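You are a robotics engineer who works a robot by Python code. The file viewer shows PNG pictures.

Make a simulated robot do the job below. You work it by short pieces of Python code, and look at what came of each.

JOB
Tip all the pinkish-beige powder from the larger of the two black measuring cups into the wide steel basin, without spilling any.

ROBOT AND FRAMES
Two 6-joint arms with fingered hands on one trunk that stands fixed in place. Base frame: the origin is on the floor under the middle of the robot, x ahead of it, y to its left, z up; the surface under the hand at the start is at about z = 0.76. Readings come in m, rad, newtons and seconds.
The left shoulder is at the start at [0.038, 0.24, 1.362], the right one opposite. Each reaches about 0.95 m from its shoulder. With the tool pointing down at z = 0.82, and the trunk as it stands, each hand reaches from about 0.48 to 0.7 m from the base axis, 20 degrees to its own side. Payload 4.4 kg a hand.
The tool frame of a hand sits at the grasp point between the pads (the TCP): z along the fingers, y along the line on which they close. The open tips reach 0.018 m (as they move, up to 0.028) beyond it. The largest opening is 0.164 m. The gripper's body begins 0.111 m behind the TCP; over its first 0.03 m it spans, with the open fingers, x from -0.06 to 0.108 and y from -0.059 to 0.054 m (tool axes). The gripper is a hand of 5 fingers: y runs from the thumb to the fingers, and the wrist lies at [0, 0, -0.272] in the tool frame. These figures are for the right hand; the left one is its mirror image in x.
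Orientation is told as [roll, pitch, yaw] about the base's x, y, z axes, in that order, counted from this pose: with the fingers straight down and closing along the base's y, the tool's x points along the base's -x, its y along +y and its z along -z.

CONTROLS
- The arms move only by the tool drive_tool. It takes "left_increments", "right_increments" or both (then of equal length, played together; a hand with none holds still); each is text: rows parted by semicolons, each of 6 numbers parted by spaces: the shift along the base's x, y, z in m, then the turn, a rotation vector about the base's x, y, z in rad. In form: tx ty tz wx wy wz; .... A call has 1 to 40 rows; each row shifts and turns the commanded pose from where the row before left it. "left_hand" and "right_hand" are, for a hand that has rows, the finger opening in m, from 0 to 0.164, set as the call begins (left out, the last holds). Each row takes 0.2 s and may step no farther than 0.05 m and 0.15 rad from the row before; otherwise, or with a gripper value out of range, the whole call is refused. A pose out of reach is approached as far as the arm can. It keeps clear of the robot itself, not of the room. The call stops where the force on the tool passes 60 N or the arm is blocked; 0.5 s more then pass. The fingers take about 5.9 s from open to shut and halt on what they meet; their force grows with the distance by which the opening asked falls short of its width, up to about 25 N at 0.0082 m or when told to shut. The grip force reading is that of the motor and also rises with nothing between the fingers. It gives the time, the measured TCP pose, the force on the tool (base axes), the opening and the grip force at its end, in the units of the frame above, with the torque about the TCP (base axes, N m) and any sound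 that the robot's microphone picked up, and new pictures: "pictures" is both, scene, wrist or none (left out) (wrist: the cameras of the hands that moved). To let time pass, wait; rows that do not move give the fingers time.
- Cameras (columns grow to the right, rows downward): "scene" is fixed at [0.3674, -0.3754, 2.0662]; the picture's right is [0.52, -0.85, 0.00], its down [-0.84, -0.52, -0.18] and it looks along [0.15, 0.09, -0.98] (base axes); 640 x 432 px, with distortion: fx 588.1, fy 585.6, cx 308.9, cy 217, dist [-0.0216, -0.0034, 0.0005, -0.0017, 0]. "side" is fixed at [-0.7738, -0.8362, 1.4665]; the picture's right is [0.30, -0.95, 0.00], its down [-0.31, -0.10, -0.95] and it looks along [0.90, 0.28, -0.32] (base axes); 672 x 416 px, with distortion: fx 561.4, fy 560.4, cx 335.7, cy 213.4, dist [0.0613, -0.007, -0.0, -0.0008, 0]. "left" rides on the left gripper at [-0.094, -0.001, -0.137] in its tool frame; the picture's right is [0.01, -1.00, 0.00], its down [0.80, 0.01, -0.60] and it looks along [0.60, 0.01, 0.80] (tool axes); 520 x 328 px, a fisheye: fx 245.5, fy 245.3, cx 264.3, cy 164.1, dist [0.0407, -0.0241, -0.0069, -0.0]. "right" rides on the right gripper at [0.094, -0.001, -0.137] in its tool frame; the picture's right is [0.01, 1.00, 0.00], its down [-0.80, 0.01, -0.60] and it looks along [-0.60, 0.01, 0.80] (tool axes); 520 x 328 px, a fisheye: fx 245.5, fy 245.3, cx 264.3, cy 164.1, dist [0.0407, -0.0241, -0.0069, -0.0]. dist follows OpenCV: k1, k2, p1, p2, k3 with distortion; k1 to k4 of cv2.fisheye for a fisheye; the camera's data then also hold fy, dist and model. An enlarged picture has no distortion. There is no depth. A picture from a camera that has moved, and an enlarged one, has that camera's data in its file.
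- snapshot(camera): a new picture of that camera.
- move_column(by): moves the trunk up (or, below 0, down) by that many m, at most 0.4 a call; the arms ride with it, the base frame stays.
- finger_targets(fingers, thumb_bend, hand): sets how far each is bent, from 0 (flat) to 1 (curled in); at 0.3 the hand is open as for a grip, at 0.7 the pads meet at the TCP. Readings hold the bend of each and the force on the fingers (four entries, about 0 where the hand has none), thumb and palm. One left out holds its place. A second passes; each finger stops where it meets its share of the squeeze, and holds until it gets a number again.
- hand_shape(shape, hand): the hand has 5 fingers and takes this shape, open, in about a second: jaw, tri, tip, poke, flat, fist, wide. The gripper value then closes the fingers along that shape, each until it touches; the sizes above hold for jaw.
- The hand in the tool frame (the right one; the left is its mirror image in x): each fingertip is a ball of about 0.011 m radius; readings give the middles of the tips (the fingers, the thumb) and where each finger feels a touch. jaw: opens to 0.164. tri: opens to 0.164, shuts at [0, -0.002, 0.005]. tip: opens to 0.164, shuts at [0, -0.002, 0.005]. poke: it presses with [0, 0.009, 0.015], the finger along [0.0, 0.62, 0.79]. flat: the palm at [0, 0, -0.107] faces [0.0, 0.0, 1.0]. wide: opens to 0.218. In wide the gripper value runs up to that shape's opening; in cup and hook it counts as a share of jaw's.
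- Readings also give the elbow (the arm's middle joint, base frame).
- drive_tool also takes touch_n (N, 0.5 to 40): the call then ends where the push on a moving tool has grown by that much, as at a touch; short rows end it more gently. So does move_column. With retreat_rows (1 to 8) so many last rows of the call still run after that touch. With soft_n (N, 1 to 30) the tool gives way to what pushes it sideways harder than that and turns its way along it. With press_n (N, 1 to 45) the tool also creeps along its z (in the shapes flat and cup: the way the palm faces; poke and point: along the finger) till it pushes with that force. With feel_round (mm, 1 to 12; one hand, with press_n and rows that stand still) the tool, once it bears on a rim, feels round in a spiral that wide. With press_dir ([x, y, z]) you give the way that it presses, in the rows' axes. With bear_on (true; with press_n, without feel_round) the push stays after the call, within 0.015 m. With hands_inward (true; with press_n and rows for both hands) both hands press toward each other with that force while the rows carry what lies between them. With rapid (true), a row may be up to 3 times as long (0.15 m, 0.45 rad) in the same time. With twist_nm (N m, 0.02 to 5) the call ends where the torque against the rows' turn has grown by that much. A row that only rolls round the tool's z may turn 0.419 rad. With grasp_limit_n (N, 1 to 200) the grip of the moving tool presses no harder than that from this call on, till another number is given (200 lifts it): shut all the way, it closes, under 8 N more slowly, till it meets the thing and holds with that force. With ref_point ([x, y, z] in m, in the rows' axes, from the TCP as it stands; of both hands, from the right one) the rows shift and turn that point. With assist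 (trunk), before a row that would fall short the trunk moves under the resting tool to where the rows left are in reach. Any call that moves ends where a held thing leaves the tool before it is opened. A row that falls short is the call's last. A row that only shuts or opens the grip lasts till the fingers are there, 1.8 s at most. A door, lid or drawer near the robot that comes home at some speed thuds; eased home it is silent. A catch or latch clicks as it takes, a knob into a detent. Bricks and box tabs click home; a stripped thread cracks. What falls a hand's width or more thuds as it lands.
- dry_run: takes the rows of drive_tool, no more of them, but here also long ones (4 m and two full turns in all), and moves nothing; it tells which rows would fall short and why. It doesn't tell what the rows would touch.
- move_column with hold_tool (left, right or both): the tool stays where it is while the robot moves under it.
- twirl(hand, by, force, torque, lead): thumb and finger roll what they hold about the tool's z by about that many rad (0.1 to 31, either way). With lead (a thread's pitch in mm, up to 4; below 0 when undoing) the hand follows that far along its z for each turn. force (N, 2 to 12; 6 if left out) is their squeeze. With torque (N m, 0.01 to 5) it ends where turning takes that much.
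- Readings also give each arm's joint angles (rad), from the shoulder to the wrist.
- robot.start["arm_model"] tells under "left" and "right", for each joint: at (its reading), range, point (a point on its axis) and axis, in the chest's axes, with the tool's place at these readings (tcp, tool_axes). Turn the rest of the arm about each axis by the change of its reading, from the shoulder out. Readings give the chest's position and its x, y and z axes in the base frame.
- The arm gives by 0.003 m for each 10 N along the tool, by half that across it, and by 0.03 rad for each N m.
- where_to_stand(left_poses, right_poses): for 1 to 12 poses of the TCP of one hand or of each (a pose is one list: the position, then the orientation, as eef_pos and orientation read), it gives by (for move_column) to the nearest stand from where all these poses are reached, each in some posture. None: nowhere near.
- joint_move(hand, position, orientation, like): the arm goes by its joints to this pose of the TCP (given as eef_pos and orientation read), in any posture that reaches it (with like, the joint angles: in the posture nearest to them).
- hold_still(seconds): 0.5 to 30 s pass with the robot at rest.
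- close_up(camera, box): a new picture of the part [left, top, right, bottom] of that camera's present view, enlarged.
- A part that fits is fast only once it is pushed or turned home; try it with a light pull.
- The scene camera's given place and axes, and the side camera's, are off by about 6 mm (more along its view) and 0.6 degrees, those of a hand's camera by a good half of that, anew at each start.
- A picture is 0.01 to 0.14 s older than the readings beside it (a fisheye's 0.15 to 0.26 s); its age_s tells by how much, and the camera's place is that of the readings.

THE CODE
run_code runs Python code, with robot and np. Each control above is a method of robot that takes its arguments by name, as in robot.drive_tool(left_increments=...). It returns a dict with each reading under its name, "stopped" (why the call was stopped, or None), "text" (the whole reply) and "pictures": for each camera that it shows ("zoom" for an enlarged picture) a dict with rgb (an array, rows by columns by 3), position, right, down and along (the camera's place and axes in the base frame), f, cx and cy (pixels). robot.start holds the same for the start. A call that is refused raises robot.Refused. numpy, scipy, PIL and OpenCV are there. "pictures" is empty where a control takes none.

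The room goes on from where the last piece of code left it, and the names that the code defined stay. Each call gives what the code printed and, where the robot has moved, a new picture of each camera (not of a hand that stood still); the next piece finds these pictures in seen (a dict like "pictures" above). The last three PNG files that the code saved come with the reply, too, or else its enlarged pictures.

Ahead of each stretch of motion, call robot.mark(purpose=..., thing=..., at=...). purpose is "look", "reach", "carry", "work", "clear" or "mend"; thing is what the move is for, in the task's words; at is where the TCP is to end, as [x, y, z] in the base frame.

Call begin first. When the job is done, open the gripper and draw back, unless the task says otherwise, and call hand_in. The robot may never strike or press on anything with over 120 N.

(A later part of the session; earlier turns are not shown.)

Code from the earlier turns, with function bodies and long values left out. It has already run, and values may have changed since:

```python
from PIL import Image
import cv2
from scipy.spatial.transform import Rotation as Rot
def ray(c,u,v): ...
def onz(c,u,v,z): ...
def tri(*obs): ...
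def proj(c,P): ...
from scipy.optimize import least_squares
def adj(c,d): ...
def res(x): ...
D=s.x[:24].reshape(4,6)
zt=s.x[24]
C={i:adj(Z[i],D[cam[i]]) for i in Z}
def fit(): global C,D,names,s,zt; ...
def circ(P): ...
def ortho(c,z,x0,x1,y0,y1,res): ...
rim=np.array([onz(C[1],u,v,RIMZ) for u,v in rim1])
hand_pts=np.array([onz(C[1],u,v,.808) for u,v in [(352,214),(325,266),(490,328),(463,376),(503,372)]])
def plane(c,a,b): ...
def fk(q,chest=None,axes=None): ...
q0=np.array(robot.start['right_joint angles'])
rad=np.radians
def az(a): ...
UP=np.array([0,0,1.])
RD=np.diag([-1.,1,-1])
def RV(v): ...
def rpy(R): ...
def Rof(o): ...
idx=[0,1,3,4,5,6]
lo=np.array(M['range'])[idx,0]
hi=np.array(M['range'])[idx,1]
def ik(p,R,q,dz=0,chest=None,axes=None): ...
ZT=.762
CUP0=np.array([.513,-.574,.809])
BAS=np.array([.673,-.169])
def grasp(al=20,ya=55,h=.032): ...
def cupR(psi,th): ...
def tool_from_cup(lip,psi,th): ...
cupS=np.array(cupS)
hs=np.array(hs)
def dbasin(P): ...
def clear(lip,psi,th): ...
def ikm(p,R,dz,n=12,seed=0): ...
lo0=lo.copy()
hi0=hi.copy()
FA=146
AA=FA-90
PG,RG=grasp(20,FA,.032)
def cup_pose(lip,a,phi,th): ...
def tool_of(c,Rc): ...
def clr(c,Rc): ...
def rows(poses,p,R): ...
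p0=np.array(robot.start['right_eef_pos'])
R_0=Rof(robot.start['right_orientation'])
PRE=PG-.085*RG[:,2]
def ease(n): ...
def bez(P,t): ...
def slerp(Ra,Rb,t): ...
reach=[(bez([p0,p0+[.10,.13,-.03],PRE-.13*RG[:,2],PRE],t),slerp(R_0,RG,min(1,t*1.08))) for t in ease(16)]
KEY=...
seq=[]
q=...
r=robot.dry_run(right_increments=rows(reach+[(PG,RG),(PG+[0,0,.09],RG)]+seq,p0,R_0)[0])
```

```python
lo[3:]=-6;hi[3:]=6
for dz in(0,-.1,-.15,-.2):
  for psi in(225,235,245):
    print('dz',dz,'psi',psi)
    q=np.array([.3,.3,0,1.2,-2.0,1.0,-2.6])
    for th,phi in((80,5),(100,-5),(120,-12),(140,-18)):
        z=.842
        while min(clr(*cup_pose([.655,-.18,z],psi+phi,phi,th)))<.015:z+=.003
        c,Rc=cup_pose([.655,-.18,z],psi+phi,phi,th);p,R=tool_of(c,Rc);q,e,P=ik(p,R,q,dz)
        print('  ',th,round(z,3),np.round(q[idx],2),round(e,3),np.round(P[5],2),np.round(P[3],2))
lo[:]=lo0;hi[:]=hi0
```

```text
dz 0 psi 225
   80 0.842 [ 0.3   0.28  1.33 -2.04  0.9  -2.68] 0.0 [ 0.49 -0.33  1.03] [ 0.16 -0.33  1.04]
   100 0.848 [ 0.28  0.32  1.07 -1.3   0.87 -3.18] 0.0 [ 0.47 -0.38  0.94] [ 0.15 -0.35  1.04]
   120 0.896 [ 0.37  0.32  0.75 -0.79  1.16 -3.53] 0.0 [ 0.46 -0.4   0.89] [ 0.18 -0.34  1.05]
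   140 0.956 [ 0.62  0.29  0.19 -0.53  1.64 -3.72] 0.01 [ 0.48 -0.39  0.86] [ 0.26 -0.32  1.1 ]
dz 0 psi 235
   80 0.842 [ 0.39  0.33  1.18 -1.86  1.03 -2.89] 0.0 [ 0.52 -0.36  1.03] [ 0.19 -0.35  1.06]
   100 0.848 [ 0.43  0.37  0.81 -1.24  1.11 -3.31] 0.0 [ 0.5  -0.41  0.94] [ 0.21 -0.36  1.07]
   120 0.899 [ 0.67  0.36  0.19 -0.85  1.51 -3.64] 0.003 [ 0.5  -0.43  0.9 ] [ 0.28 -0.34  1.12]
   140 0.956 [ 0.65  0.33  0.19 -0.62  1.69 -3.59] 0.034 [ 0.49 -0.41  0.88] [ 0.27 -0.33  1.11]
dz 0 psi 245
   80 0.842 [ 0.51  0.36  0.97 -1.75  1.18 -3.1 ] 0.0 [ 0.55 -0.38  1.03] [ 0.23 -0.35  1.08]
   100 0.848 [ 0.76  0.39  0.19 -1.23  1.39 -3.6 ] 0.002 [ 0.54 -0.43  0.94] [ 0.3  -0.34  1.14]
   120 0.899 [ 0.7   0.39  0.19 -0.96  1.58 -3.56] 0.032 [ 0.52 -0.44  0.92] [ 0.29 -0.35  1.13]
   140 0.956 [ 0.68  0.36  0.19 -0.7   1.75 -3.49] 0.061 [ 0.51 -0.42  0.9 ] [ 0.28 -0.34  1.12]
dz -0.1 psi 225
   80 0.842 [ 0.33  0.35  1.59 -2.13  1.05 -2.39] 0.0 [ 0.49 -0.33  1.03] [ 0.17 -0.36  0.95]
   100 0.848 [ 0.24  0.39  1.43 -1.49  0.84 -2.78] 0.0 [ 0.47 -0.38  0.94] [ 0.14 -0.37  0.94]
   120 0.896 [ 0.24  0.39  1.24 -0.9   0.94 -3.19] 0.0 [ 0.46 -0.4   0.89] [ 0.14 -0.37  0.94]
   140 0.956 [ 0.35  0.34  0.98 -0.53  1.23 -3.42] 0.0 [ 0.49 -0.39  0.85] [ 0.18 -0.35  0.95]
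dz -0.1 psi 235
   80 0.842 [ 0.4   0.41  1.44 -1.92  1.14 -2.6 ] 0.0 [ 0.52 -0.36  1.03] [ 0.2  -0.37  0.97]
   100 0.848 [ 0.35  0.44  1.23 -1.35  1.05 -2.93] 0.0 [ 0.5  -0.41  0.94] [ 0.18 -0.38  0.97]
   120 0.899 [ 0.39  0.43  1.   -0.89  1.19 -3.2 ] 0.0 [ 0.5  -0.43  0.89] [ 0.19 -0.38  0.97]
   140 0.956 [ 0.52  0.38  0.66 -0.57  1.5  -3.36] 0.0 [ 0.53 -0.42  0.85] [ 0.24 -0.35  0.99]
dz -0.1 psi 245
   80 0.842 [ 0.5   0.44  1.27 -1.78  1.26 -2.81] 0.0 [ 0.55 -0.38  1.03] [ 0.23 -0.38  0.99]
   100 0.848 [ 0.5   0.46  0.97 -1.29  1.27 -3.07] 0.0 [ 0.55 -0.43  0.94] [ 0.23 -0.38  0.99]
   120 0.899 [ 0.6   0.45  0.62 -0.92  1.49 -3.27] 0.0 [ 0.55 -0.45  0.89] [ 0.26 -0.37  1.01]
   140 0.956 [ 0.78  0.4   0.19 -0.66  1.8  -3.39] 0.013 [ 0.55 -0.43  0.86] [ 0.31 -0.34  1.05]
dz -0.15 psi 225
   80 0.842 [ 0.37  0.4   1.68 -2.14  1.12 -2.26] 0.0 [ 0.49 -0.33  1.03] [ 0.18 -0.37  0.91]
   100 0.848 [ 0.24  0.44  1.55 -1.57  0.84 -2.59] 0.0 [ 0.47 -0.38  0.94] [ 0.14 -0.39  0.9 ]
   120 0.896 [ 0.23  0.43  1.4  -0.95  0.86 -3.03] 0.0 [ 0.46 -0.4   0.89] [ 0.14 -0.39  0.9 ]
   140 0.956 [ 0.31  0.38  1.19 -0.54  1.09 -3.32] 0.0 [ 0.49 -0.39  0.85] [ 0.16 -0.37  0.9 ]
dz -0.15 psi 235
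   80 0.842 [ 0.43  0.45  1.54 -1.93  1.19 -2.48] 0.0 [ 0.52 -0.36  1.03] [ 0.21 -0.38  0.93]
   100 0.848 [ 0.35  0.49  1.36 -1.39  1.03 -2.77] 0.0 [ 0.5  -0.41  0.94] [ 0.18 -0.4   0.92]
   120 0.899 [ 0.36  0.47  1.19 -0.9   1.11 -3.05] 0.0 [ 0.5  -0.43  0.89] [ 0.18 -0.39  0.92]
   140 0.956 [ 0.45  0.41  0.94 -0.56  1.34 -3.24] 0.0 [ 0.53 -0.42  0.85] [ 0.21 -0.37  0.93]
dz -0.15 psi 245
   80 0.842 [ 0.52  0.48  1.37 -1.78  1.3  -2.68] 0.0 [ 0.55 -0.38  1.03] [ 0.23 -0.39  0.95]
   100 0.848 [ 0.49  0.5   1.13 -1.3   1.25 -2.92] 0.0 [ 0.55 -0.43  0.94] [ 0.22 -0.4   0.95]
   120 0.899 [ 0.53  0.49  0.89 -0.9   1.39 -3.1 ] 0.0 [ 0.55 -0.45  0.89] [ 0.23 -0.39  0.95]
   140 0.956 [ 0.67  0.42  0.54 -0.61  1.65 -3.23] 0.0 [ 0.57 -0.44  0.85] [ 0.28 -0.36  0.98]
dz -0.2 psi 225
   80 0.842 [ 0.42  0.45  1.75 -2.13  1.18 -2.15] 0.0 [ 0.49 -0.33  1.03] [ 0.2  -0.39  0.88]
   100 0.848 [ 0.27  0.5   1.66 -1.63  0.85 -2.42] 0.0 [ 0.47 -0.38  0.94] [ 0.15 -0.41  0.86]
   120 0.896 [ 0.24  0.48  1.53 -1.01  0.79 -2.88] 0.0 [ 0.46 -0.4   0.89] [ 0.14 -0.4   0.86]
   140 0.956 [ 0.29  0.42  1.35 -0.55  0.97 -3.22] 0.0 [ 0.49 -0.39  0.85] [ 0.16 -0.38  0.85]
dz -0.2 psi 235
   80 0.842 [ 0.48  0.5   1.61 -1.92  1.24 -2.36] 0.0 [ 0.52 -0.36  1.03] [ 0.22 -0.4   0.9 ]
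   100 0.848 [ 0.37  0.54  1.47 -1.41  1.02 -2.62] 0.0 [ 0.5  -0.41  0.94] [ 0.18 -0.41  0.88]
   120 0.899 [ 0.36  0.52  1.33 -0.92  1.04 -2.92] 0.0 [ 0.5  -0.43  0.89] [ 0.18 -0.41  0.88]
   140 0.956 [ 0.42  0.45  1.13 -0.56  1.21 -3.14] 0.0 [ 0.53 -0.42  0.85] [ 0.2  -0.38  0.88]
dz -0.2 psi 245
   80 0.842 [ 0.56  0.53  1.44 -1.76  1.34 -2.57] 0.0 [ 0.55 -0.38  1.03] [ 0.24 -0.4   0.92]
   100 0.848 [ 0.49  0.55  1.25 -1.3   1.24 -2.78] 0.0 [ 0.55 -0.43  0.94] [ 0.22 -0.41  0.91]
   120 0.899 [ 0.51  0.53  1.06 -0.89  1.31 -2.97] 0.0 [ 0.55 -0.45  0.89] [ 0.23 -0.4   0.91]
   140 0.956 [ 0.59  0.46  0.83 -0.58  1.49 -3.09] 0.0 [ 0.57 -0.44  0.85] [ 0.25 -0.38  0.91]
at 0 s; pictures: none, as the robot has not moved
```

```python
KEY=np.array([[0,50,80,.675,-.21,.90],[10,22,68,.68,-.205,.888],[20,-12,52,.68,-.205,.875],[30,-46,34,.675,-.205,.862],[42,-68,22,.668,-.195,.85],[60,-77,18,.662,-.185,.842],[80,-93,18,.658,-.175,.842],[100,-110,18,.655,-.17,.86],[115,-119,16,.655,-.17,.892],[130,-126,14,.652,-.17,.93],[145,-130,12,.645,-.17,.975]])
lo[3:]=-6;hi[3:]=6
for dz in (0,-.03,.03):
  q=np.array([.45,.82,0,.69,-2.01,1.34,.02]);seq=[]
  for th,a,phi,*lip in KEY:
    c,Rc=cup_pose(lip,a,phi,th);p,R=tool_of(c,Rc);q,e,P=ik(p,R,q,dz);seq.append((p,R))
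    print(th,a-phi,np.round(c,3),np.round(q[idx],2),round(e,3),np.round(clr(c,Rc),3),np.round(P[5],2),np.round(P[3],2))
lo[:]=lo0;hi[:]=hi0
reach=[(bez([p0,p0+[.13,.09,-.075],PRE-.11*RG[:,2],PRE],t),slerp(R_0,RG,t)) for t in ease(16)]
q=q0
for p,R in reach:
    q,e,P=ik(p,R,q);th_=p+R@[0,-.096,.02];print(np.round(p,3),np.round(q[idx],2),round(e,3),np.round(th_,3))
r=robot.dry_run(right_increments=rows(reach+[(PG,RG),(PG+[0,0,.09],RG)]+seq,p0,R_0)[0]);print(r['text'])
print(rows(reach,p0,R_0)[1:])
```

```text
0.0 -30.0 [ 0.637 -0.188  0.9  ] [ 0.59  0.22  1.31 -2.66  1.62  0.86] 0.0 [0.045 0.027] [ 0.57 -0.26  1.16] [ 0.26 -0.3   1.08]
10.0 -46.0 [ 0.65  -0.174  0.896] [ 0.64  0.18  1.23 -2.71  1.6   1.38] 0.0 [0.051 0.041] [ 0.59 -0.24  1.15] [ 0.27 -0.28  1.09]
20.0 -64.0 [ 0.662 -0.168  0.89 ] [ 0.7   0.16  1.14 -2.74  1.58  1.99] 0.0 [0.05  0.053] [ 0.61 -0.23  1.15] [ 0.28 -0.27  1.11]
30.0 -80.0 [ 0.668 -0.167  0.884] [ 0.76  0.17  1.01 -2.7   1.55  2.57] 0.0 [0.06  0.056] [ 0.62 -0.23  1.15] [ 0.3  -0.27  1.12]
42.0 -90.0 [ 0.668 -0.162  0.879] [ 0.77  0.22  0.92 -2.5   1.5   2.89] 0.0 [0.056 0.053] [ 0.63 -0.27  1.13] [ 0.3  -0.28  1.13]
60.0 -95.0 [ 0.664 -0.163  0.88 ] [ 0.73  0.32  0.82 -2.12  1.4   2.88] 0.0 [0.057 0.048] [ 0.62 -0.33  1.09] [ 0.29 -0.32  1.13]
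80.0 -111.0 [ 0.661 -0.168  0.885] [ 0.5   0.35  0.98 -1.74  1.15  2.93] 0.0 [0.062 0.045] [ 0.55 -0.38  1.02] [ 0.23 -0.35  1.08]
100.0 -128.0 [ 0.65  -0.176  0.903] [ 0.26  0.3   1.14 -1.33  0.84  2.74] 0.0 [0.073 0.021] [ 0.46 -0.37  0.95] [ 0.15 -0.34  1.03]
115.0 -135.0 [ 0.642 -0.183  0.932] [ 0.2   0.26  1.1  -0.91  0.83  2.42] 0.0 [0.092 0.019] [ 0.43 -0.36  0.91] [ 0.12 -0.33  1.02]
130.0 -140.0 [ 0.63  -0.188  0.964] [ 0.2   0.2   0.99 -0.55  0.98  2.14] 0.0 [0.121 0.023] [ 0.42 -0.34  0.87] [ 0.13 -0.31  1.02]
145.0 -142.0 [ 0.617 -0.192  1.   ] [ 0.28  0.16  0.81 -0.34  1.26  2.  ] 0.0 [0.157 0.024] [ 0.43 -0.31  0.85] [ 0.15 -0.29  1.03]
0.0 -30.0 [ 0.637 -0.188  0.9  ] [ 0.61  0.23  1.37 -2.64  1.69  0.9 ] 0.0 [0.045 0.027] [ 0.57 -0.26  1.16] [ 0.26 -0.3   1.06]
10.0 -46.0 [ 0.65  -0.174  0.896] [ 0.66  0.19  1.29 -2.69  1.67  1.41] 0.0 [0.051 0.041] [ 0.59 -0.24  1.15] [ 0.28 -0.28  1.07]
20.0 -64.0 [ 0.662 -0.168  0.89 ] [ 0.71  0.17  1.2  -2.73  1.65  2.02] 0.0 [0.05  0.053] [ 0.61 -0.23  1.15] [ 0.29 -0.27  1.08]
30.0 -80.0 [ 0.668 -0.167  0.884] [ 0.77  0.18  1.08 -2.69  1.63  2.6 ] 0.0 [0.06  0.056] [ 0.62 -0.23  1.15] [ 0.3  -0.27  1.1 ]
42.0 -90.0 [ 0.668 -0.162  0.879] [ 0.78  0.24  1.   -2.49  1.57  2.93] 0.0 [0.056 0.053] [ 0.63 -0.27  1.13] [ 0.31 -0.29  1.1 ]
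60.0 -95.0 [ 0.664 -0.163  0.88 ] [ 0.72  0.33  0.92 -2.12  1.46  2.96] 0.0 [0.057 0.048] [ 0.62 -0.33  1.09] [ 0.29 -0.33  1.1 ]
80.0 -111.0 [ 0.661 -0.168  0.885] [ 0.48  0.37  1.09 -1.76  1.18  3.03] 0.0 [0.062 0.045] [ 0.55 -0.38  1.02] [ 0.22 -0.36  1.05]
100.0 -128.0 [ 0.65  -0.176  0.903] [ 0.24  0.32  1.26 -1.4   0.83  2.87] 0.0 [0.073 0.021] [ 0.46 -0.37  0.95] [ 0.14 -0.35  1.  ]
115.0 -135.0 [ 0.642 -0.183  0.932] [ 0.17  0.27  1.24 -0.98  0.77  2.54] 0.0 [0.092 0.019] [ 0.43 -0.36  0.91] [ 0.11 -0.33  0.99]
130.0 -140.0 [ 0.63  -0.188  0.964] [ 0.16  0.21  1.14 -0.6   0.89  2.22] 0.0 [0.121 0.023] [ 0.42 -0.34  0.87] [ 0.11 -0.32  0.99]
145.0 -142.0 [ 0.617 -0.192  1.   ] [ 0.22  0.17  0.99 -0.36  1.14  2.06] 0.0 [0.157 0.024] [ 0.43 -0.31  0.85] [ 0.13 -0.3   0.99]
0.0 -30.0 [ 0.637 -0.188  0.9  ] [ 0.58  0.2   1.25 -2.68  1.55  0.83] 0.0 [0.045 0.027] [ 0.57 -0.26  1.16] [ 0.25 -0.29  1.11]
10.0 -46.0 [ 0.65  -0.174  0.896] [ 0.63  0.17  1.16 -2.72  1.53  1.35] 0.0 [0.051 0.041] [ 0.59 -0.24  1.15] [ 0.27 -0.28  1.12]
20.0 -64.0 [ 0.662 -0.168  0.89 ] [ 0.69  0.15  1.06 -2.75  1.5   1.96] 0.0 [0.05  0.053] [ 0.61 -0.23  1.15] [ 0.28 -0.26  1.13]
30.0 -80.0 [ 0.668 -0.167  0.884] [ 0.75  0.16  0.93 -2.7   1.47  2.54] 0.0 [0.06  0.056] [ 0.62 -0.23  1.15] [ 0.3  -0.26  1.15]
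42.0 -90.0 [ 0.668 -0.162  0.879] [ 0.78  0.21  0.82 -2.51  1.42  2.84] 0.0 [0.056 0.053] [ 0.63 -0.27  1.13] [ 0.3  -0.28  1.16]
60.0 -95.0 [ 0.664 -0.163  0.88 ] [ 0.75  0.3   0.69 -2.11  1.33  2.79] 0.0 [0.057 0.048] [ 0.62 -0.33  1.09] [ 0.3  -0.31  1.16]
80.0 -111.0 [ 0.661 -0.168  0.885] [ 0.52  0.34  0.85 -1.71  1.13  2.81] 0.0 [0.062 0.045] [ 0.55 -0.38  1.02] [ 0.23 -0.34  1.11]
100.0 -128.0 [ 0.65  -0.176  0.903] [ 0.29  0.29  1.01 -1.25  0.86  2.61] 0.0 [0.073 0.021] [ 0.46 -0.37  0.95] [ 0.16 -0.34  1.07]
115.0 -135.0 [ 0.642 -0.183  0.932] [ 0.24  0.24  0.95 -0.84  0.9   2.3 ] 0.0 [0.092 0.019] [ 0.43 -0.36  0.91] [ 0.14 -0.32  1.06]
130.0 -140.0 [ 0.63  -0.188  0.964] [ 0.26  0.2   0.8  -0.51  1.09  2.05] 0.0 [0.121 0.023] [ 0.42 -0.34  0.87] [ 0.15 -0.31  1.06]
145.0 -142.0 [ 0.617 -0.192  1.   ] [ 0.39  0.16  0.52 -0.31  1.42  1.93] 0.0 [0.157 0.024] [ 0.43 -0.31  0.85] [ 0.19 -0.29  1.07]
[ 0.233 -0.866  1.164] [ 0.02  1.7   0.66 -1.5   1.68  0.66] 0.0 [ 0.234 -0.962  1.144]
[ 0.245 -0.858  1.157] [-0.01  1.7   0.71 -1.46  1.66  0.67] 0.0 [ 0.249 -0.953  1.136]
[ 0.264 -0.843  1.146] [-0.04  1.69  0.78 -1.42  1.62  0.69] 0.0 [ 0.273 -0.939  1.124]
[ 0.288 -0.824  1.13 ] [-0.05  1.67  0.87 -1.41  1.59  0.71] 0.0 [ 0.303 -0.918  1.108]
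[ 0.315 -0.8    1.111] [-0.02  1.63  0.95 -1.43  1.56  0.72] 0.0 [ 0.338 -0.893  1.088]
[ 0.345 -0.773  1.089] [ 0.03  1.57  1.02 -1.48  1.55  0.72] 0.0 [ 0.375 -0.863  1.065]
[ 0.374 -0.743  1.065] [ 0.08  1.49  1.08 -1.54  1.54  0.71] 0.0 [ 0.413 -0.83   1.041]
[ 0.402 -0.714  1.039] [ 0.14  1.4   1.12 -1.62  1.54  0.68] 0.0 [ 0.45  -0.796  1.015]
[ 0.427 -0.686  1.012] [ 0.19  1.31  1.13 -1.69  1.54  0.63] 0.0 [ 0.483 -0.763  0.988]
[ 0.448 -0.661  0.985] [ 0.23  1.22  1.12 -1.75  1.53  0.56] 0.0 [ 0.511 -0.733  0.962]
[ 0.465 -0.641  0.96 ] [ 0.27  1.14  1.1  -1.8   1.52  0.48] 0.0 [ 0.534 -0.707  0.938]
[ 0.477 -0.625  0.937] [ 0.3   1.08  1.06 -1.84  1.5   0.38] 0.0 [ 0.551 -0.685  0.916]
[ 0.486 -0.614  0.917] [ 0.32  1.03  1.02 -1.86  1.49  0.3 ] 0.0 [ 0.564 -0.67   0.897]
[ 0.49  -0.607  0.902] [ 0.34  0.99  0.97 -1.88  1.47  0.22] 0.0 [ 0.572 -0.659  0.883]
[ 0.493 -0.604  0.892] [ 0.35  0.97  0.94 -1.89  1.46  0.17] 0.0 [ 0.576 -0.653  0.873]
[ 0.494 -0.603  0.889] [ 0.36  0.97  0.92 -1.89  1.46  0.15] 0.0 [ 0.577 -0.651  0.87 ]
every row is in reach
right fingertips at the last pose, as now bent (base frame): [[0.634, -0.276, 1.054], [0.65, -0.271, 1.03], [0.666, -0.265, 1.008], [0.682, -0.26, 0.984], [0.567, -0.104, 0.994]]
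(np.float64(0.048237682601515924), np.float64(0.0963742633759523))
at 0 s; pictures: scene, side
```

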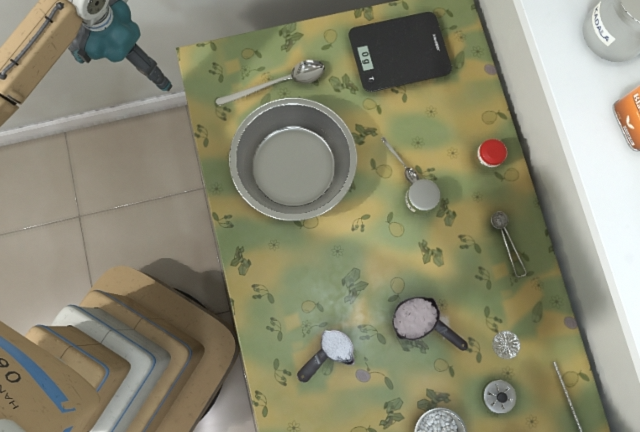

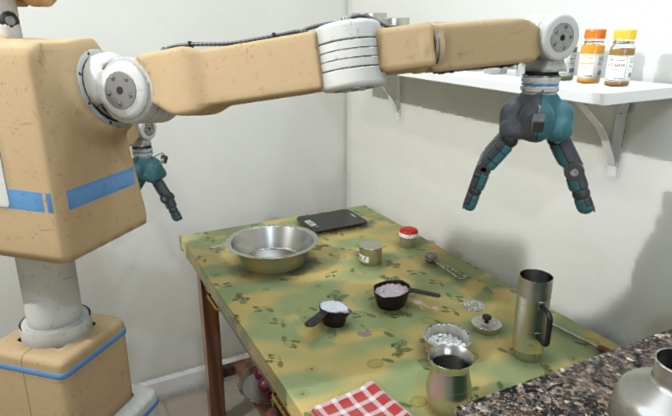

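```python
robot.mark(purpose='reach',thing='larger black measuring cup',at=PG.round(3).tolist())
r=robot.drive_tool(right_increments=rows(reach,p0,R_0)[0],right_hand=0.14)
def show(r):
    print('stopped',r['stopped'])
    print('\n'.join(l for l in r['text'].split('\n') if not l.startswith('left_')))
show(r);print(PRE,rpy(RG))
w1=robot.close_up(camera='right',box=[150,20,390,260])['pictures']['zoom']
def overlay(c,Ps,name,col=(255,0,0)):
    im=np.ascontiguousarray(c['rgb']).copy()
    for u,v in proj(c,np.array(Ps)):cv2.circle(im,(int(round(u)),int(round(v))),2,col,-1)
    Image.fromarray(im).save(name)
overlay(w1,np.r_[rim,hand_pts,[[.5154,-.6894,.8079],[.5737,-.6176,.762]]],'w1.png')
s1=robot.close_up(camera='side',box=[300,190,500,340])['pictures']['zoom'];Image.fromarray(s1['rgb']).save('s1.png')
```

```text
stopped None
clock: 3.6
right_eef_pos: [0.4913, -0.5994, 0.886]
right_orientation: [-0.001, -0.351, 0.982]
right_contact_force: [-0.2, 0.1, -0.6]
right_ft_torque: [-0.02, -0.03, 0.01]
right_gripper_width: 0.1406
right_finger_force: 0.1
right_shape: jaw
right_bend: [0.36, 0.36]
right_finger forces: [0.0, 0.0, 0.1, 0.0, 0.0, 0.0]
right_fingertips: [[0.0427, 0.0815, 0.0077], [0.0137, 0.0811, 0.008], [-0.0141, 0.0808, 0.0069], [-0.0431, 0.0807, 0.0075], [0.0001, -0.0835, 0.0037]]
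right_joint angles: [0.307, 0.983, 0.0, 0.998, -1.861, 1.45, 0.18]
right_elbow: [0.1383, -0.5306, 1.1809]
right joints allow a turn about the tool's z of: [2.793, -3.142]
trunk travel left (down, up): [-0.606, 0.135]
chest position: [0.0104, -0.0036, 1.3525]
chest axes: [[0.9999, 0.0001, -0.0106], [0.0, 1.0, 0.0027], [0.0106, -0.0027, 0.9999]]
[ 0.4937 -0.6026  0.8889] [-0.     -0.3491  0.9774]
at 4 s; pictures: scene, right, side, w1.png, s1.png
```

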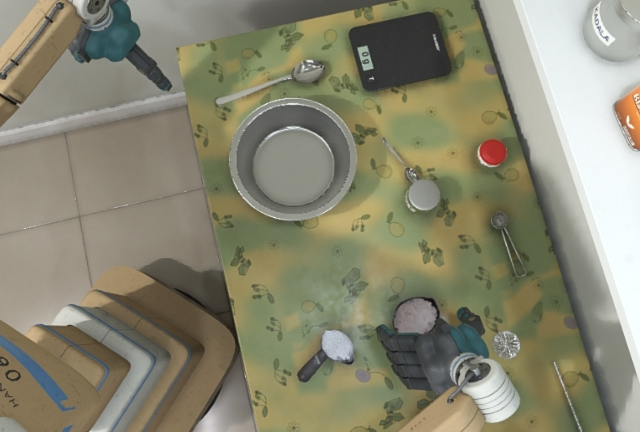

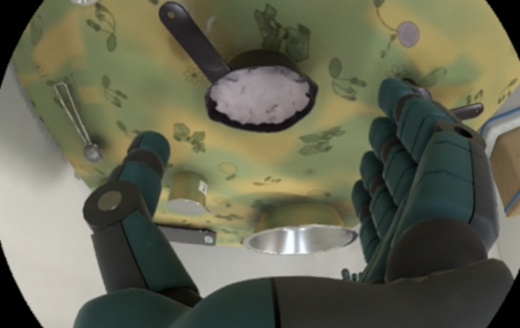

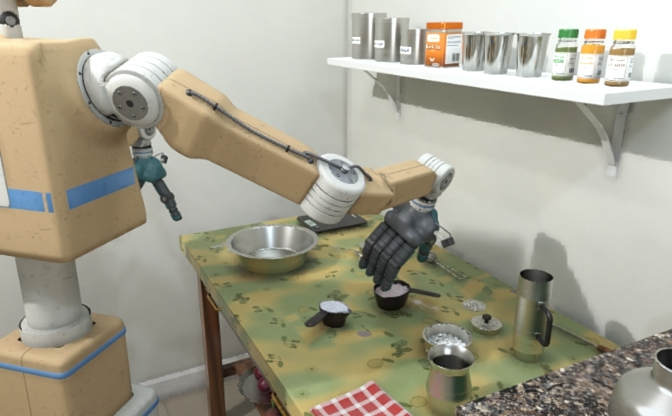

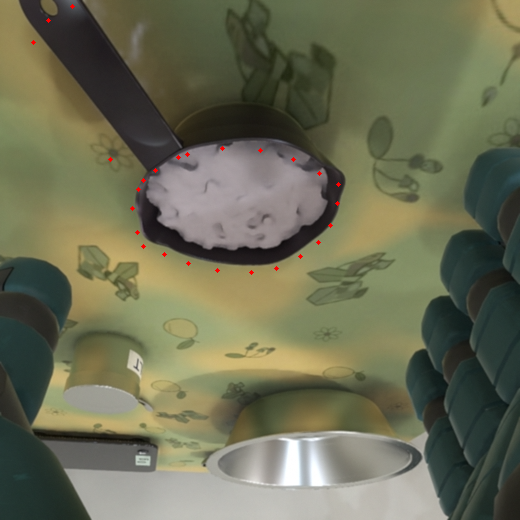

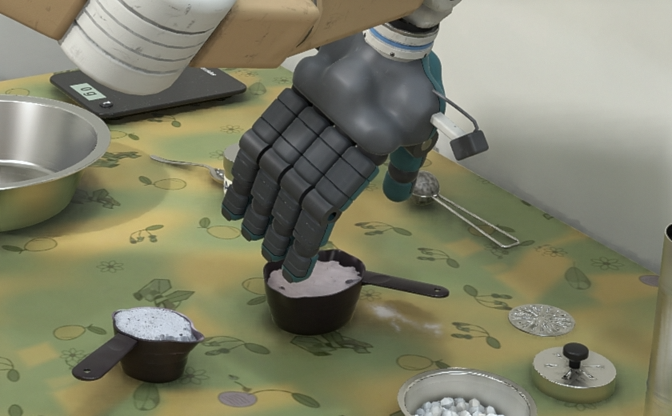

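```python
rr=robot.close_up(camera='right',box=[130,0,400,200]);w2=rr['pictures']['zoom'];print(rr.keys())
print({a:b for a,b in w1.items() if a!='rgb'});print({a:b for a,b in w2.items() if a!='rgb'})
p=np.array(r['right_eef_pos']);R=Rof(r['right_orientation']);print(p+R@[.094,-.001,-.137])
overlay(w2,np.r_[rim,hand_pts,[[.5154,-.6894,.8079],[.5737,-.6176,.762]]],'w2.png')
s2=robot.close_up(camera='scene',box=[365,280,505,380])['pictures']['zoom']
tips=p+np.array(r['right_fingertips'])@R.T
overlay(adj(s2,D[0]),np.r_[tips,rim],'s2.png')
s1=robot.close_up(camera='side',box=[340,230,460,320])['pictures']['zoom']
overlay(adj(s1,D[1]),np.r_[tips,rim],'s1.png')
```

```text
dict_keys(['stopped', 'text', '1.45 times; it has an f, cx and cy of its own', 'pictures'])
{'position': array([ 0.4171, -0.71  ,  0.9819]), 'right': array([-0.8379,  0.5457, -0.0042]), 'down': array([0.2947, 0.459 , 0.8381]), 'along': array([ 0.4592,  0.7011, -0.5455]), 'f': 432.8, 'cx': 245.0, 'cy': 320.4, 'age_s': 0.218}
{'position': array([ 0.4171, -0.71  ,  0.9819]), 'right': array([-0.8379,  0.5457, -0.0042]), 'down': array([0.2947, 0.459 , 0.8381]), 'along': array([ 0.4592,  0.7011, -0.5455]), 'f': 356.8, 'cx': 258.0, 'cy': 389.2, 'age_s': 0.218}
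[ 0.4168 -0.7125  0.9823]
at 4 s; pictures: w2.png, s2.png, s1.png
```

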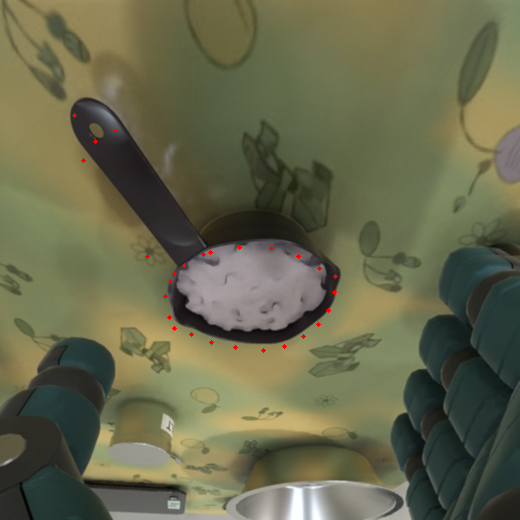

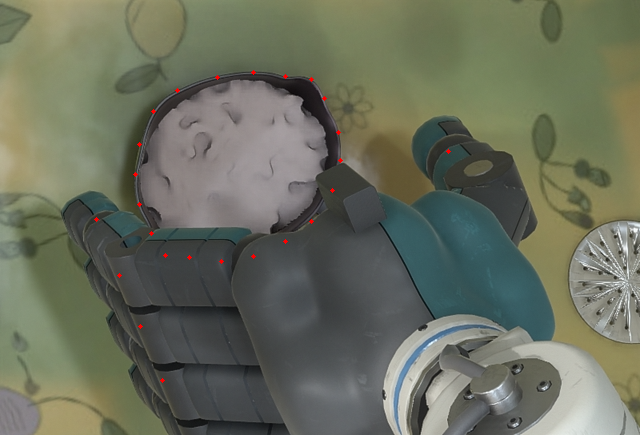

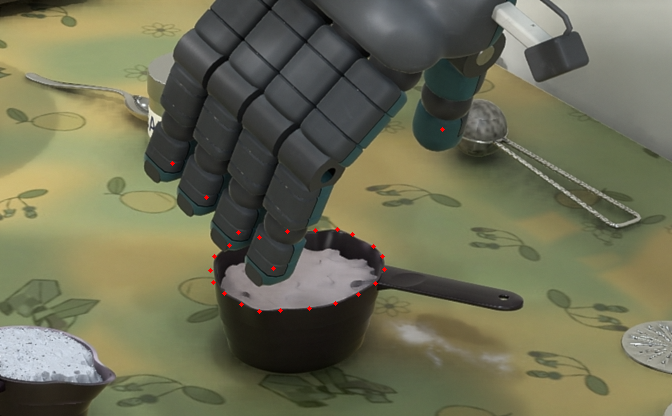

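```python
known=[(w2,97,131,[.5154,-.6894,.8079]),(w2,147,249,onz(C[1],363,135,zt)),(w1,110,151,onz(C[1],363,135,zt)),
(w1,328,334,onz(C[15],108,386,zt)),(w1,100,400,[.7564,-.457,.8173]),(w1,181,330,onz(C[11],199,171,zt)),(w1,380,135,onz(C[11],171,265,zt)),(w2,478,55,onz(C[11],185,345,zt)),(w1,343,174,[.4568,-.5657,.808]),(w1,141,236,[.5687,-.586,.8084]),(w1,313,460,[.673,-.169,.832])]
def f(d):
    o=[]
    for c,u,v,P in known:o+=list((proj(adj(c,d),np.array(P))[0]-[u,v])/1.5)
    return np.r_[o,d[:3]/.006,d[3:]/.008]
s_=least_squares(f,np.zeros(6),loss='soft_l1');print(s_.x,np.round(s_.fun,1))
print('thumb',tri((adj(s2,D[0]),438,142),(adj(s1,D[1]),437,130)),tips[4])
print('little',tri((adj(s2,D[0]),85,213),(adj(s1,D[1]),165,162)),tips[3])
rr=robot.dry_run(right_increments='0 0 0 0 0 0');print(rr['text']);print(tips)
print(PRE+np.array(r['right_fingertips'])@RG.T)
```

```text
[ 0.003   0.0039 -0.0017  0.0129  0.0023 -0.0154] [ -5.2  -1.8  -0.1   0.7   0.1   0.4  -0.2  -0.8   0.1  -1.4  36.5 -56.6
  -0.3   0.9   0.    2.1   0.1  -1.9   2.6   1.8  -0.4   2.4   0.5   0.6
  -0.3   1.6   0.3  -1.9]
thumb (array([ 0.5635, -0.6406,  0.8803]), [0.0012, 0.0012]) [ 0.5614 -0.6448  0.8826]
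little (array([ 0.4483, -0.514 ,  0.8937]), [0.001, 0.001]) [ 0.4481 -0.5188  0.8937]
every row is in reach
right fingertips at the last pose, as now bent (base frame): [[0.402, -0.585, 0.867], [0.417, -0.562, 0.877], [0.432, -0.54, 0.887], [0.447, -0.518, 0.897], [0.561, -0.644, 0.886]]
[[ 0.4027 -0.5853  0.864 ]
 [ 0.4183 -0.5628  0.8737]
 [ 0.4328 -0.5415  0.8843]
 [ 0.4481 -0.5188  0.8937]
 [ 0.5614 -0.6448  0.8826]]
[[ 0.4052 -0.5881  0.8671]
 [ 0.4208 -0.5657  0.8767]
 [ 0.4354 -0.5445  0.8872]
 [ 0.4509 -0.5218  0.8966]
 [ 0.5636 -0.6484  0.8854]]
at 4 s; pictures: scene, side
```

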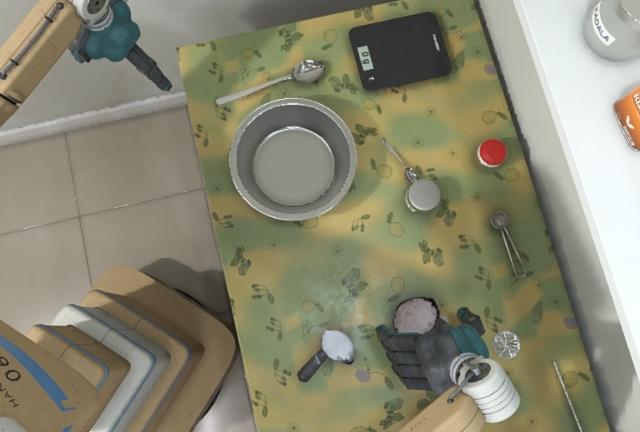

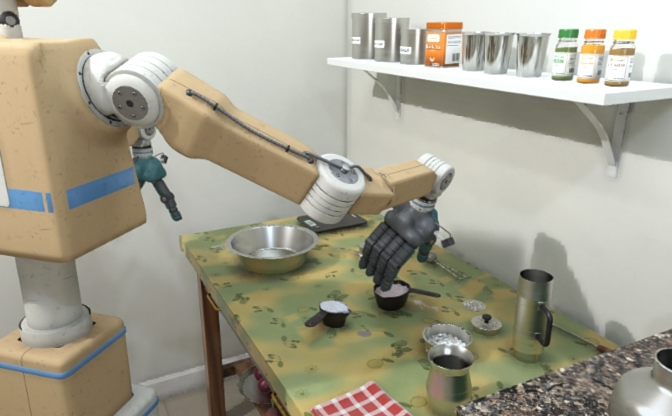

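```python
OFF=np.array([.0015,.004,-.0015])   # world (pictures) minus reading
pm=np.array(r['right_eef_pos']);Rm=Rof(r['right_orientation'])
tgt=np.array([.5105,-.5777,.805])-OFF
robot.mark(purpose='reach',thing='larger black measuring cup',at=tgt.round(3).tolist())
r=robot.drive_tool(right_increments=rows([(pm+(tgt-pm)*t,Rm) for t in ease(8)],pm,Rm)[0]);show(r);print(tgt)
def look(r,sb=[335,245,455,325],cb=[365,280,505,380],wb=[130,20,400,260]):
    global w,sa,sc
    w=robot.close_up(camera='right',box=wb)['pictures']['zoom']
    sc=adj(robot.close_up(camera='scene',box=cb)['pictures']['zoom'],D[0])
    sa=adj(robot.close_up(camera='side',box=sb)['pictures']['zoom'],D[1])
look(r)
```

```text
stopped None
clock: 6.3
right_eef_pos: [0.5076, -0.5809, 0.8084]
right_orientation: [-0.002, -0.347, 0.98]
right_contact_force: [-0.8, -0.2, -1.1]
right_ft_torque: [0.02, 0.01, -0.03]
right_gripper_width: 0.1406
right_finger_force: 0.0
right_shape: jaw
right_bend: [0.36, 0.36]
right_finger forces: [0.0, 0.0, 0.1, 0.0, 0.0, 0.1]
right_fingertips: [[0.0427, 0.0815, 0.0077], [0.0137, 0.0811, 0.008], [-0.0141, 0.0808, 0.0069], [-0.0431, 0.0807, 0.0075], [0.0001, -0.0835, 0.0037]]
right_joint angles: [0.4, 0.834, 0.0, 0.763, -1.99, 1.344, 0.049]
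right_elbow: [0.176, -0.4907, 1.1526]
right joints allow a turn about the tool's z of: [2.967, -2.967]
trunk travel left (down, up): [-0.606, 0.135]
chest position: [0.0104, -0.0033, 1.3525]
chest axes: [[0.9999, 0.0001, -0.0106], [-0.0001, 1.0, 0.0025], [0.0106, -0.0025, 0.9999]]
[ 0.509  -0.5817  0.8065]
at 6 s; pictures: scene, right, side, 031_zoom.png, 032_zoom.png, 033_zoom.png
```

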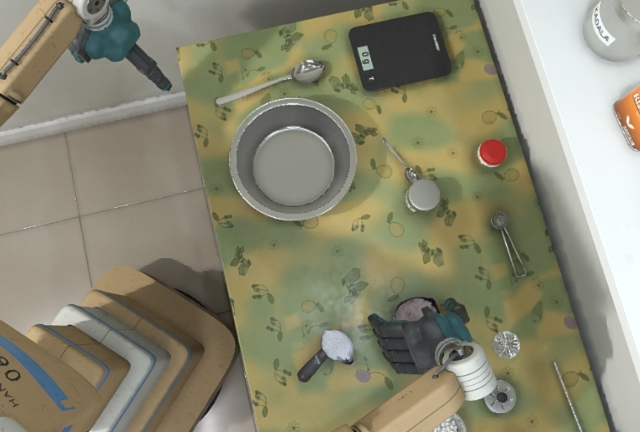

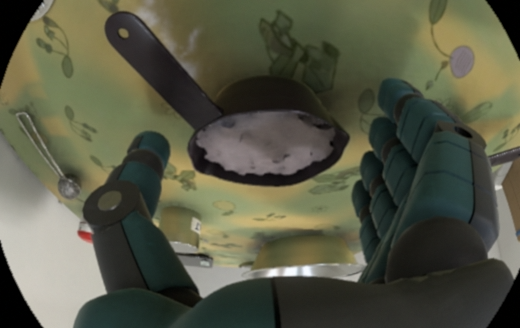

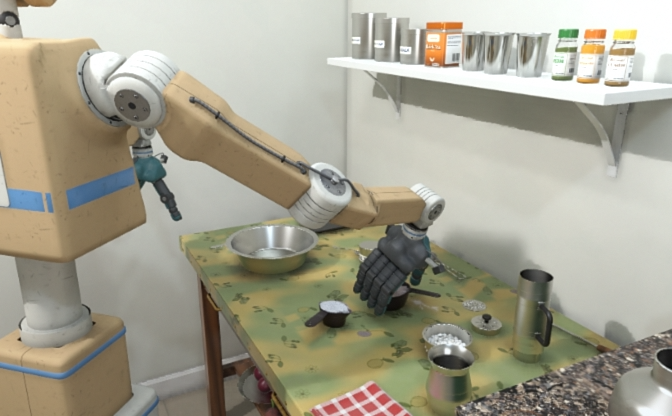

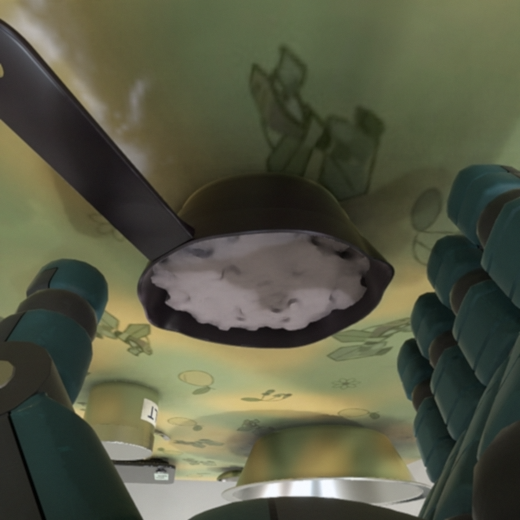

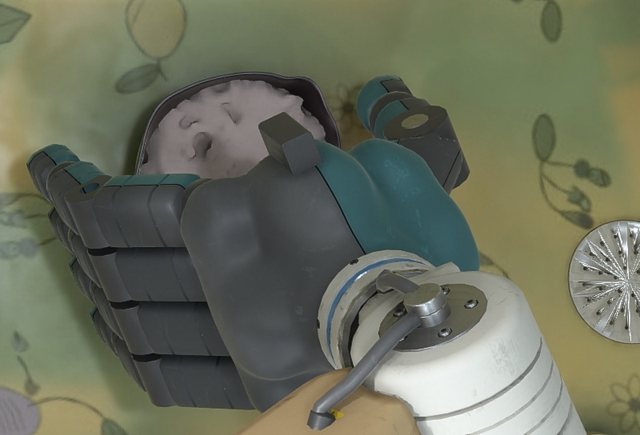

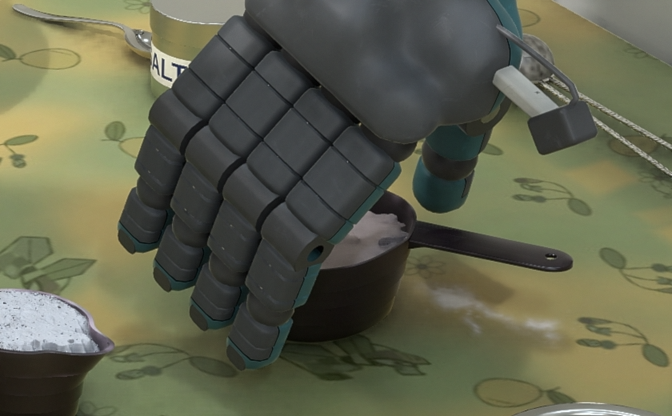

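```python
pm=np.array(r['right_eef_pos']);Rm=Rof(r['right_orientation']);tips=pm+np.array(r['right_fingertips'])@Rm.T
tb=tri((sc,381,101),(sa,440,191));lf=tri((sc,48,167),(sa,141,230))
print('thumb',tb,tips[4]);print('little',lf,tips[3]);print(tips)
for n,P in(('thumb',tb[0]),('little',lf[0])):print(n,'along a',(P-CUP0)@az(AA),'along f',(P-CUP0)@az(FA),P[2])
wf=seen['right']
known=[(wf,123,33,[.5154,-.6894,.8079]),(w,346,383,onz(C[15],108,386,zt)),(w,196,379,onz(C[11],199,171,zt)),(w,427,208,onz(C[11],171,265,zt)),(w,393,270,[.4568,-.5657,.808]),(w,152,331,[.5687,-.586,.8084]),(wf,461,61,onz(C[3],479,355,zt))]
s_=least_squares(f,np.zeros(6),loss='soft_l1');print(s_.x,np.round(s_.fun,1),w['position']+s_.x[:3]-(pm+Rm@[.094,-.001,-.137]))
overlay(adj(w,s_.x),np.r_[rim,hand_pts,[tb[0]],[lf[0]],tips+OFF],'w2.png')
overlay(sa,np.r_[tips+OFF,[[tips[0,0]+OFF[0],tips[0,1]+OFF[1],ZT]]],'s1.png')
```

```text
thumb (array([ 0.579 , -0.6233,  0.8031]), [0.001, 0.001]) [ 0.5776 -0.6265  0.805 ]
little (array([ 0.4633, -0.4963,  0.8177]), [0.0011, 0.0011]) [ 0.4646 -0.5001  0.8159]
[[ 0.419  -0.5666  0.7865]
 [ 0.4346 -0.5441  0.7961]
 [ 0.4492 -0.5229  0.8066]
 [ 0.4646 -0.5001  0.8159]
 [ 0.5776 -0.6265  0.805 ]]
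thumb along a -0.004014800633968128 along f -0.08227421079338838 0.8031055088377108
little along a 0.036632113763179444 along f 0.08471299560797182 0.8176723119050058
[ 0.0077  0.0041 -0.0023  0.0021  0.0111  0.0001] [ -2.2   1.3  -0.5   1.7  39.3 -43.9  -1.1   3.2   0.7  -1.7   0.2  -1.9
   0.5   0.8   1.3   0.7  -0.4   0.3   1.4   0. ] [ 0.007   0.0047 -0.0018]
at 6 s; pictures: w2.png, s1.png
```

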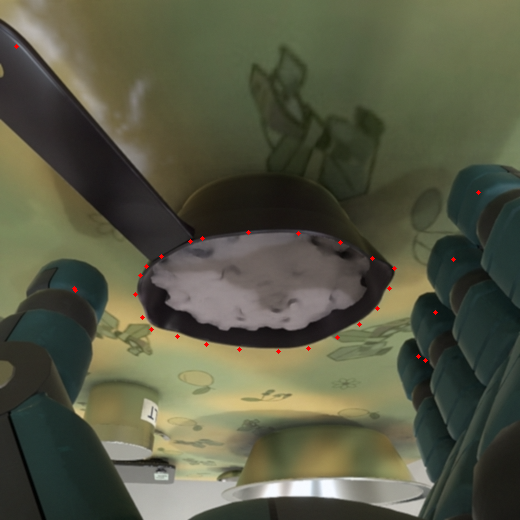

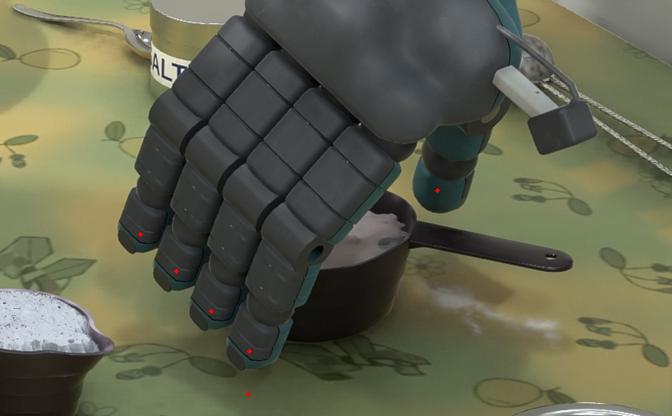

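```python
d=-.0025*az(FA)+.002*az(AA)+[0,0,-.006]
robot.mark(purpose='reach',thing='larger black measuring cup',at=(pm+d).round(3).tolist())
r=robot.drive_tool(right_increments=rows([(pm+d*t,Rm) for t in (.5,.85,1,1,1,1,1,1,1,1)],pm,Rm)[0],right_hand=0.0,grasp_limit_n=16);show(r)
look(r)
```

```text
stopped None
clock: 8.8
right_eef_pos: [0.5104, -0.5802, 0.8028]
right_orientation: [-0.001, -0.35, 0.98]
right_contact_force: [-0.8, 0.4, -0.5]
right_mean force: [0.06, 0.12, 0.14]
right_ft_torque: [-0.03, -0.04, 0.02]
right_gripper_width: 0.1029
right_finger_force: 0.2
right_shape: jaw
right_bend: [0.46, 0.44]
right_finger forces: [0.0, 0.2, 0.6, 0.1, 0.2, 0.0]
right_fingertips: [[0.0426, 0.0597, 0.0069], [0.0133, 0.0595, 0.0064], [-0.0134, 0.0602, 0.0074], [-0.0423, 0.0601, 0.0078], [0.001, -0.0674, 0.0032]]
right_touch: [-, -, [-0.0109, 0.0516, -0.0006], -, [-0.0022, -0.0547, -0.0046]]
right_joint angles: [0.422, 0.822, 0.0, 0.717, -1.998, 1.332, 0.024]
right_elbow: [0.1867, -0.4917, 1.1546]
right joints allow a turn about the tool's z of: [2.967, -2.967]
trunk travel left (down, up): [-0.606, 0.135]
chest position: [0.0107, -0.0033, 1.3525]
chest axes: [[0.9999, 0.0, -0.0108], [0.0, 1.0, 0.0025], [0.0108, -0.0025, 0.9999]]
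at 9 s; pictures: scene, right, side, 036_zoom.png, 037_zoom.png, 038_zoom.png
```

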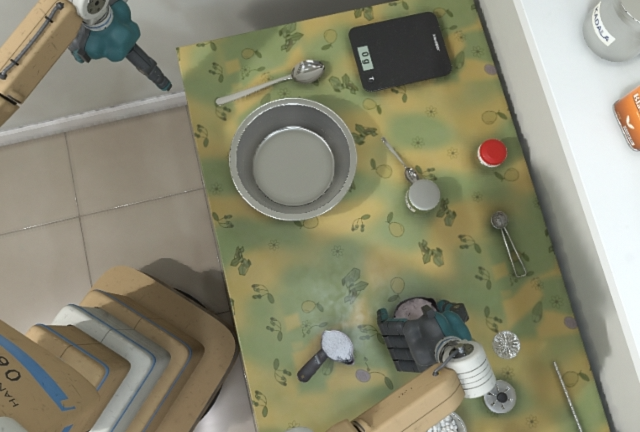

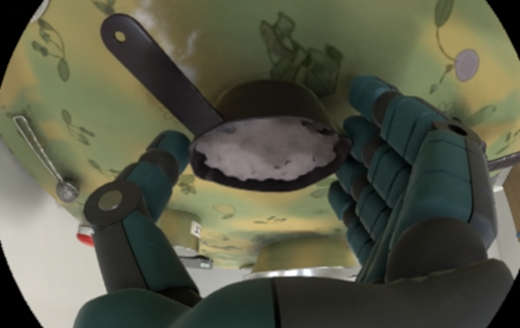

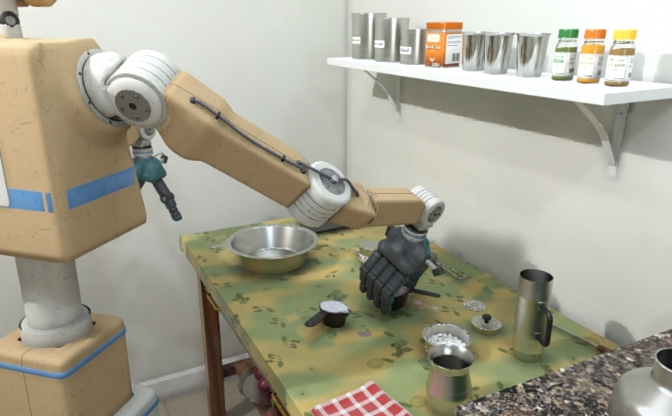

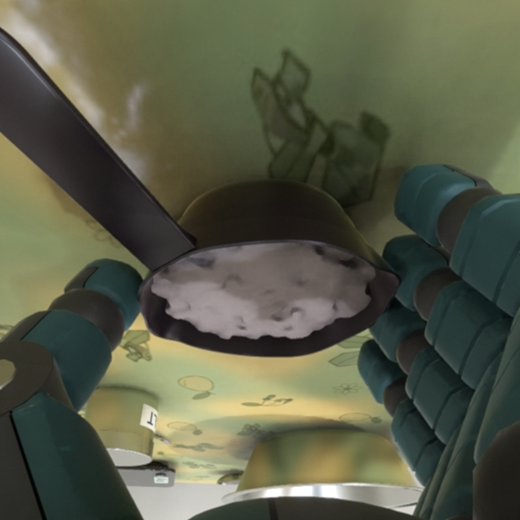

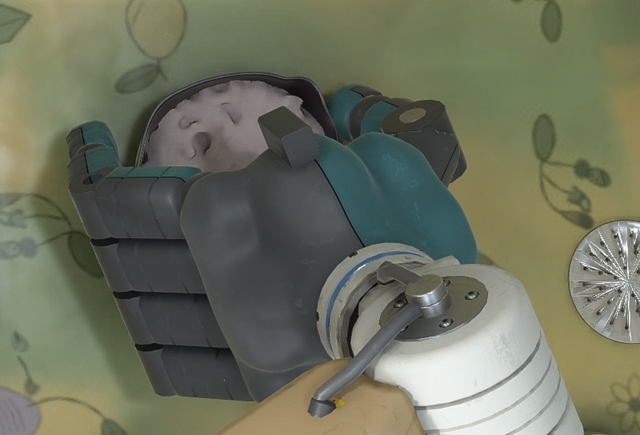

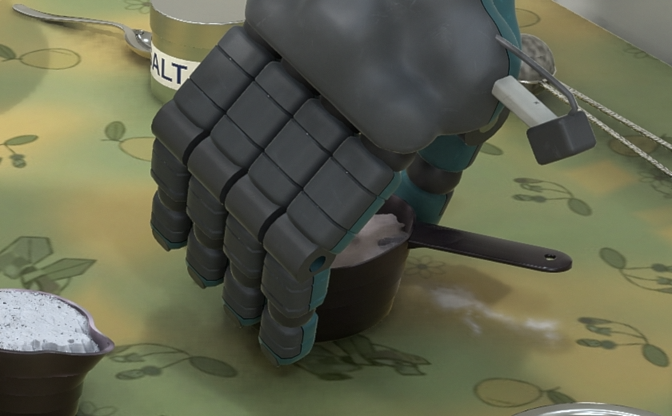

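```python
w_before=w
r=robot.hold_still(seconds=1.0);show(r)
look(r)
```

```text
stopped None
clock: 9.8
right_eef_pos: [0.5106, -0.5805, 0.8026]
right_orientation: [-0.001, -0.35, 0.98]
right_contact_force: [0.1, 0.1, 0.3]
right_mean force: [-0.24, -0.01, -0.1]
right_ft_torque: [0.01, 0.05, 0.03]
right_gripper_width: 0.097
right_finger_force: 16.1
right_shape: jaw
right_bend: [0.47, 0.46]
right_finger forces: [0.1, 4.3, 6.0, 0.0, 10.9, 0.0]
right_fingertips: [[0.0422, 0.0577, 0.0075], [0.0137, 0.0574, 0.0067], [-0.0137, 0.0579, 0.0073], [-0.0428, 0.058, 0.0073], [0.0004, -0.0637, 0.0028]]
right_touch: [-, [0.0131, 0.0519, -0.0065], [-0.0115, 0.0512, -0.0007], -, [-0.0018, -0.0533, -0.0022]]
right_joint angles: [0.422, 0.822, 0.0, 0.716, -1.998, 1.332, 0.024]
right_elbow: [0.1867, -0.4917, 1.1546]
trunk travel left (down, up): [-0.606, 0.135]
chest position: [0.0109, -0.0034, 1.3525]
chest axes: [[0.9999, 0.0, -0.011], [0.0, 1.0, 0.0026], [0.011, -0.0026, 0.9999]]
at 10 s; pictures: scene, right, side, 041_zoom.png, 042_zoom.png, 043_zoom.png
```

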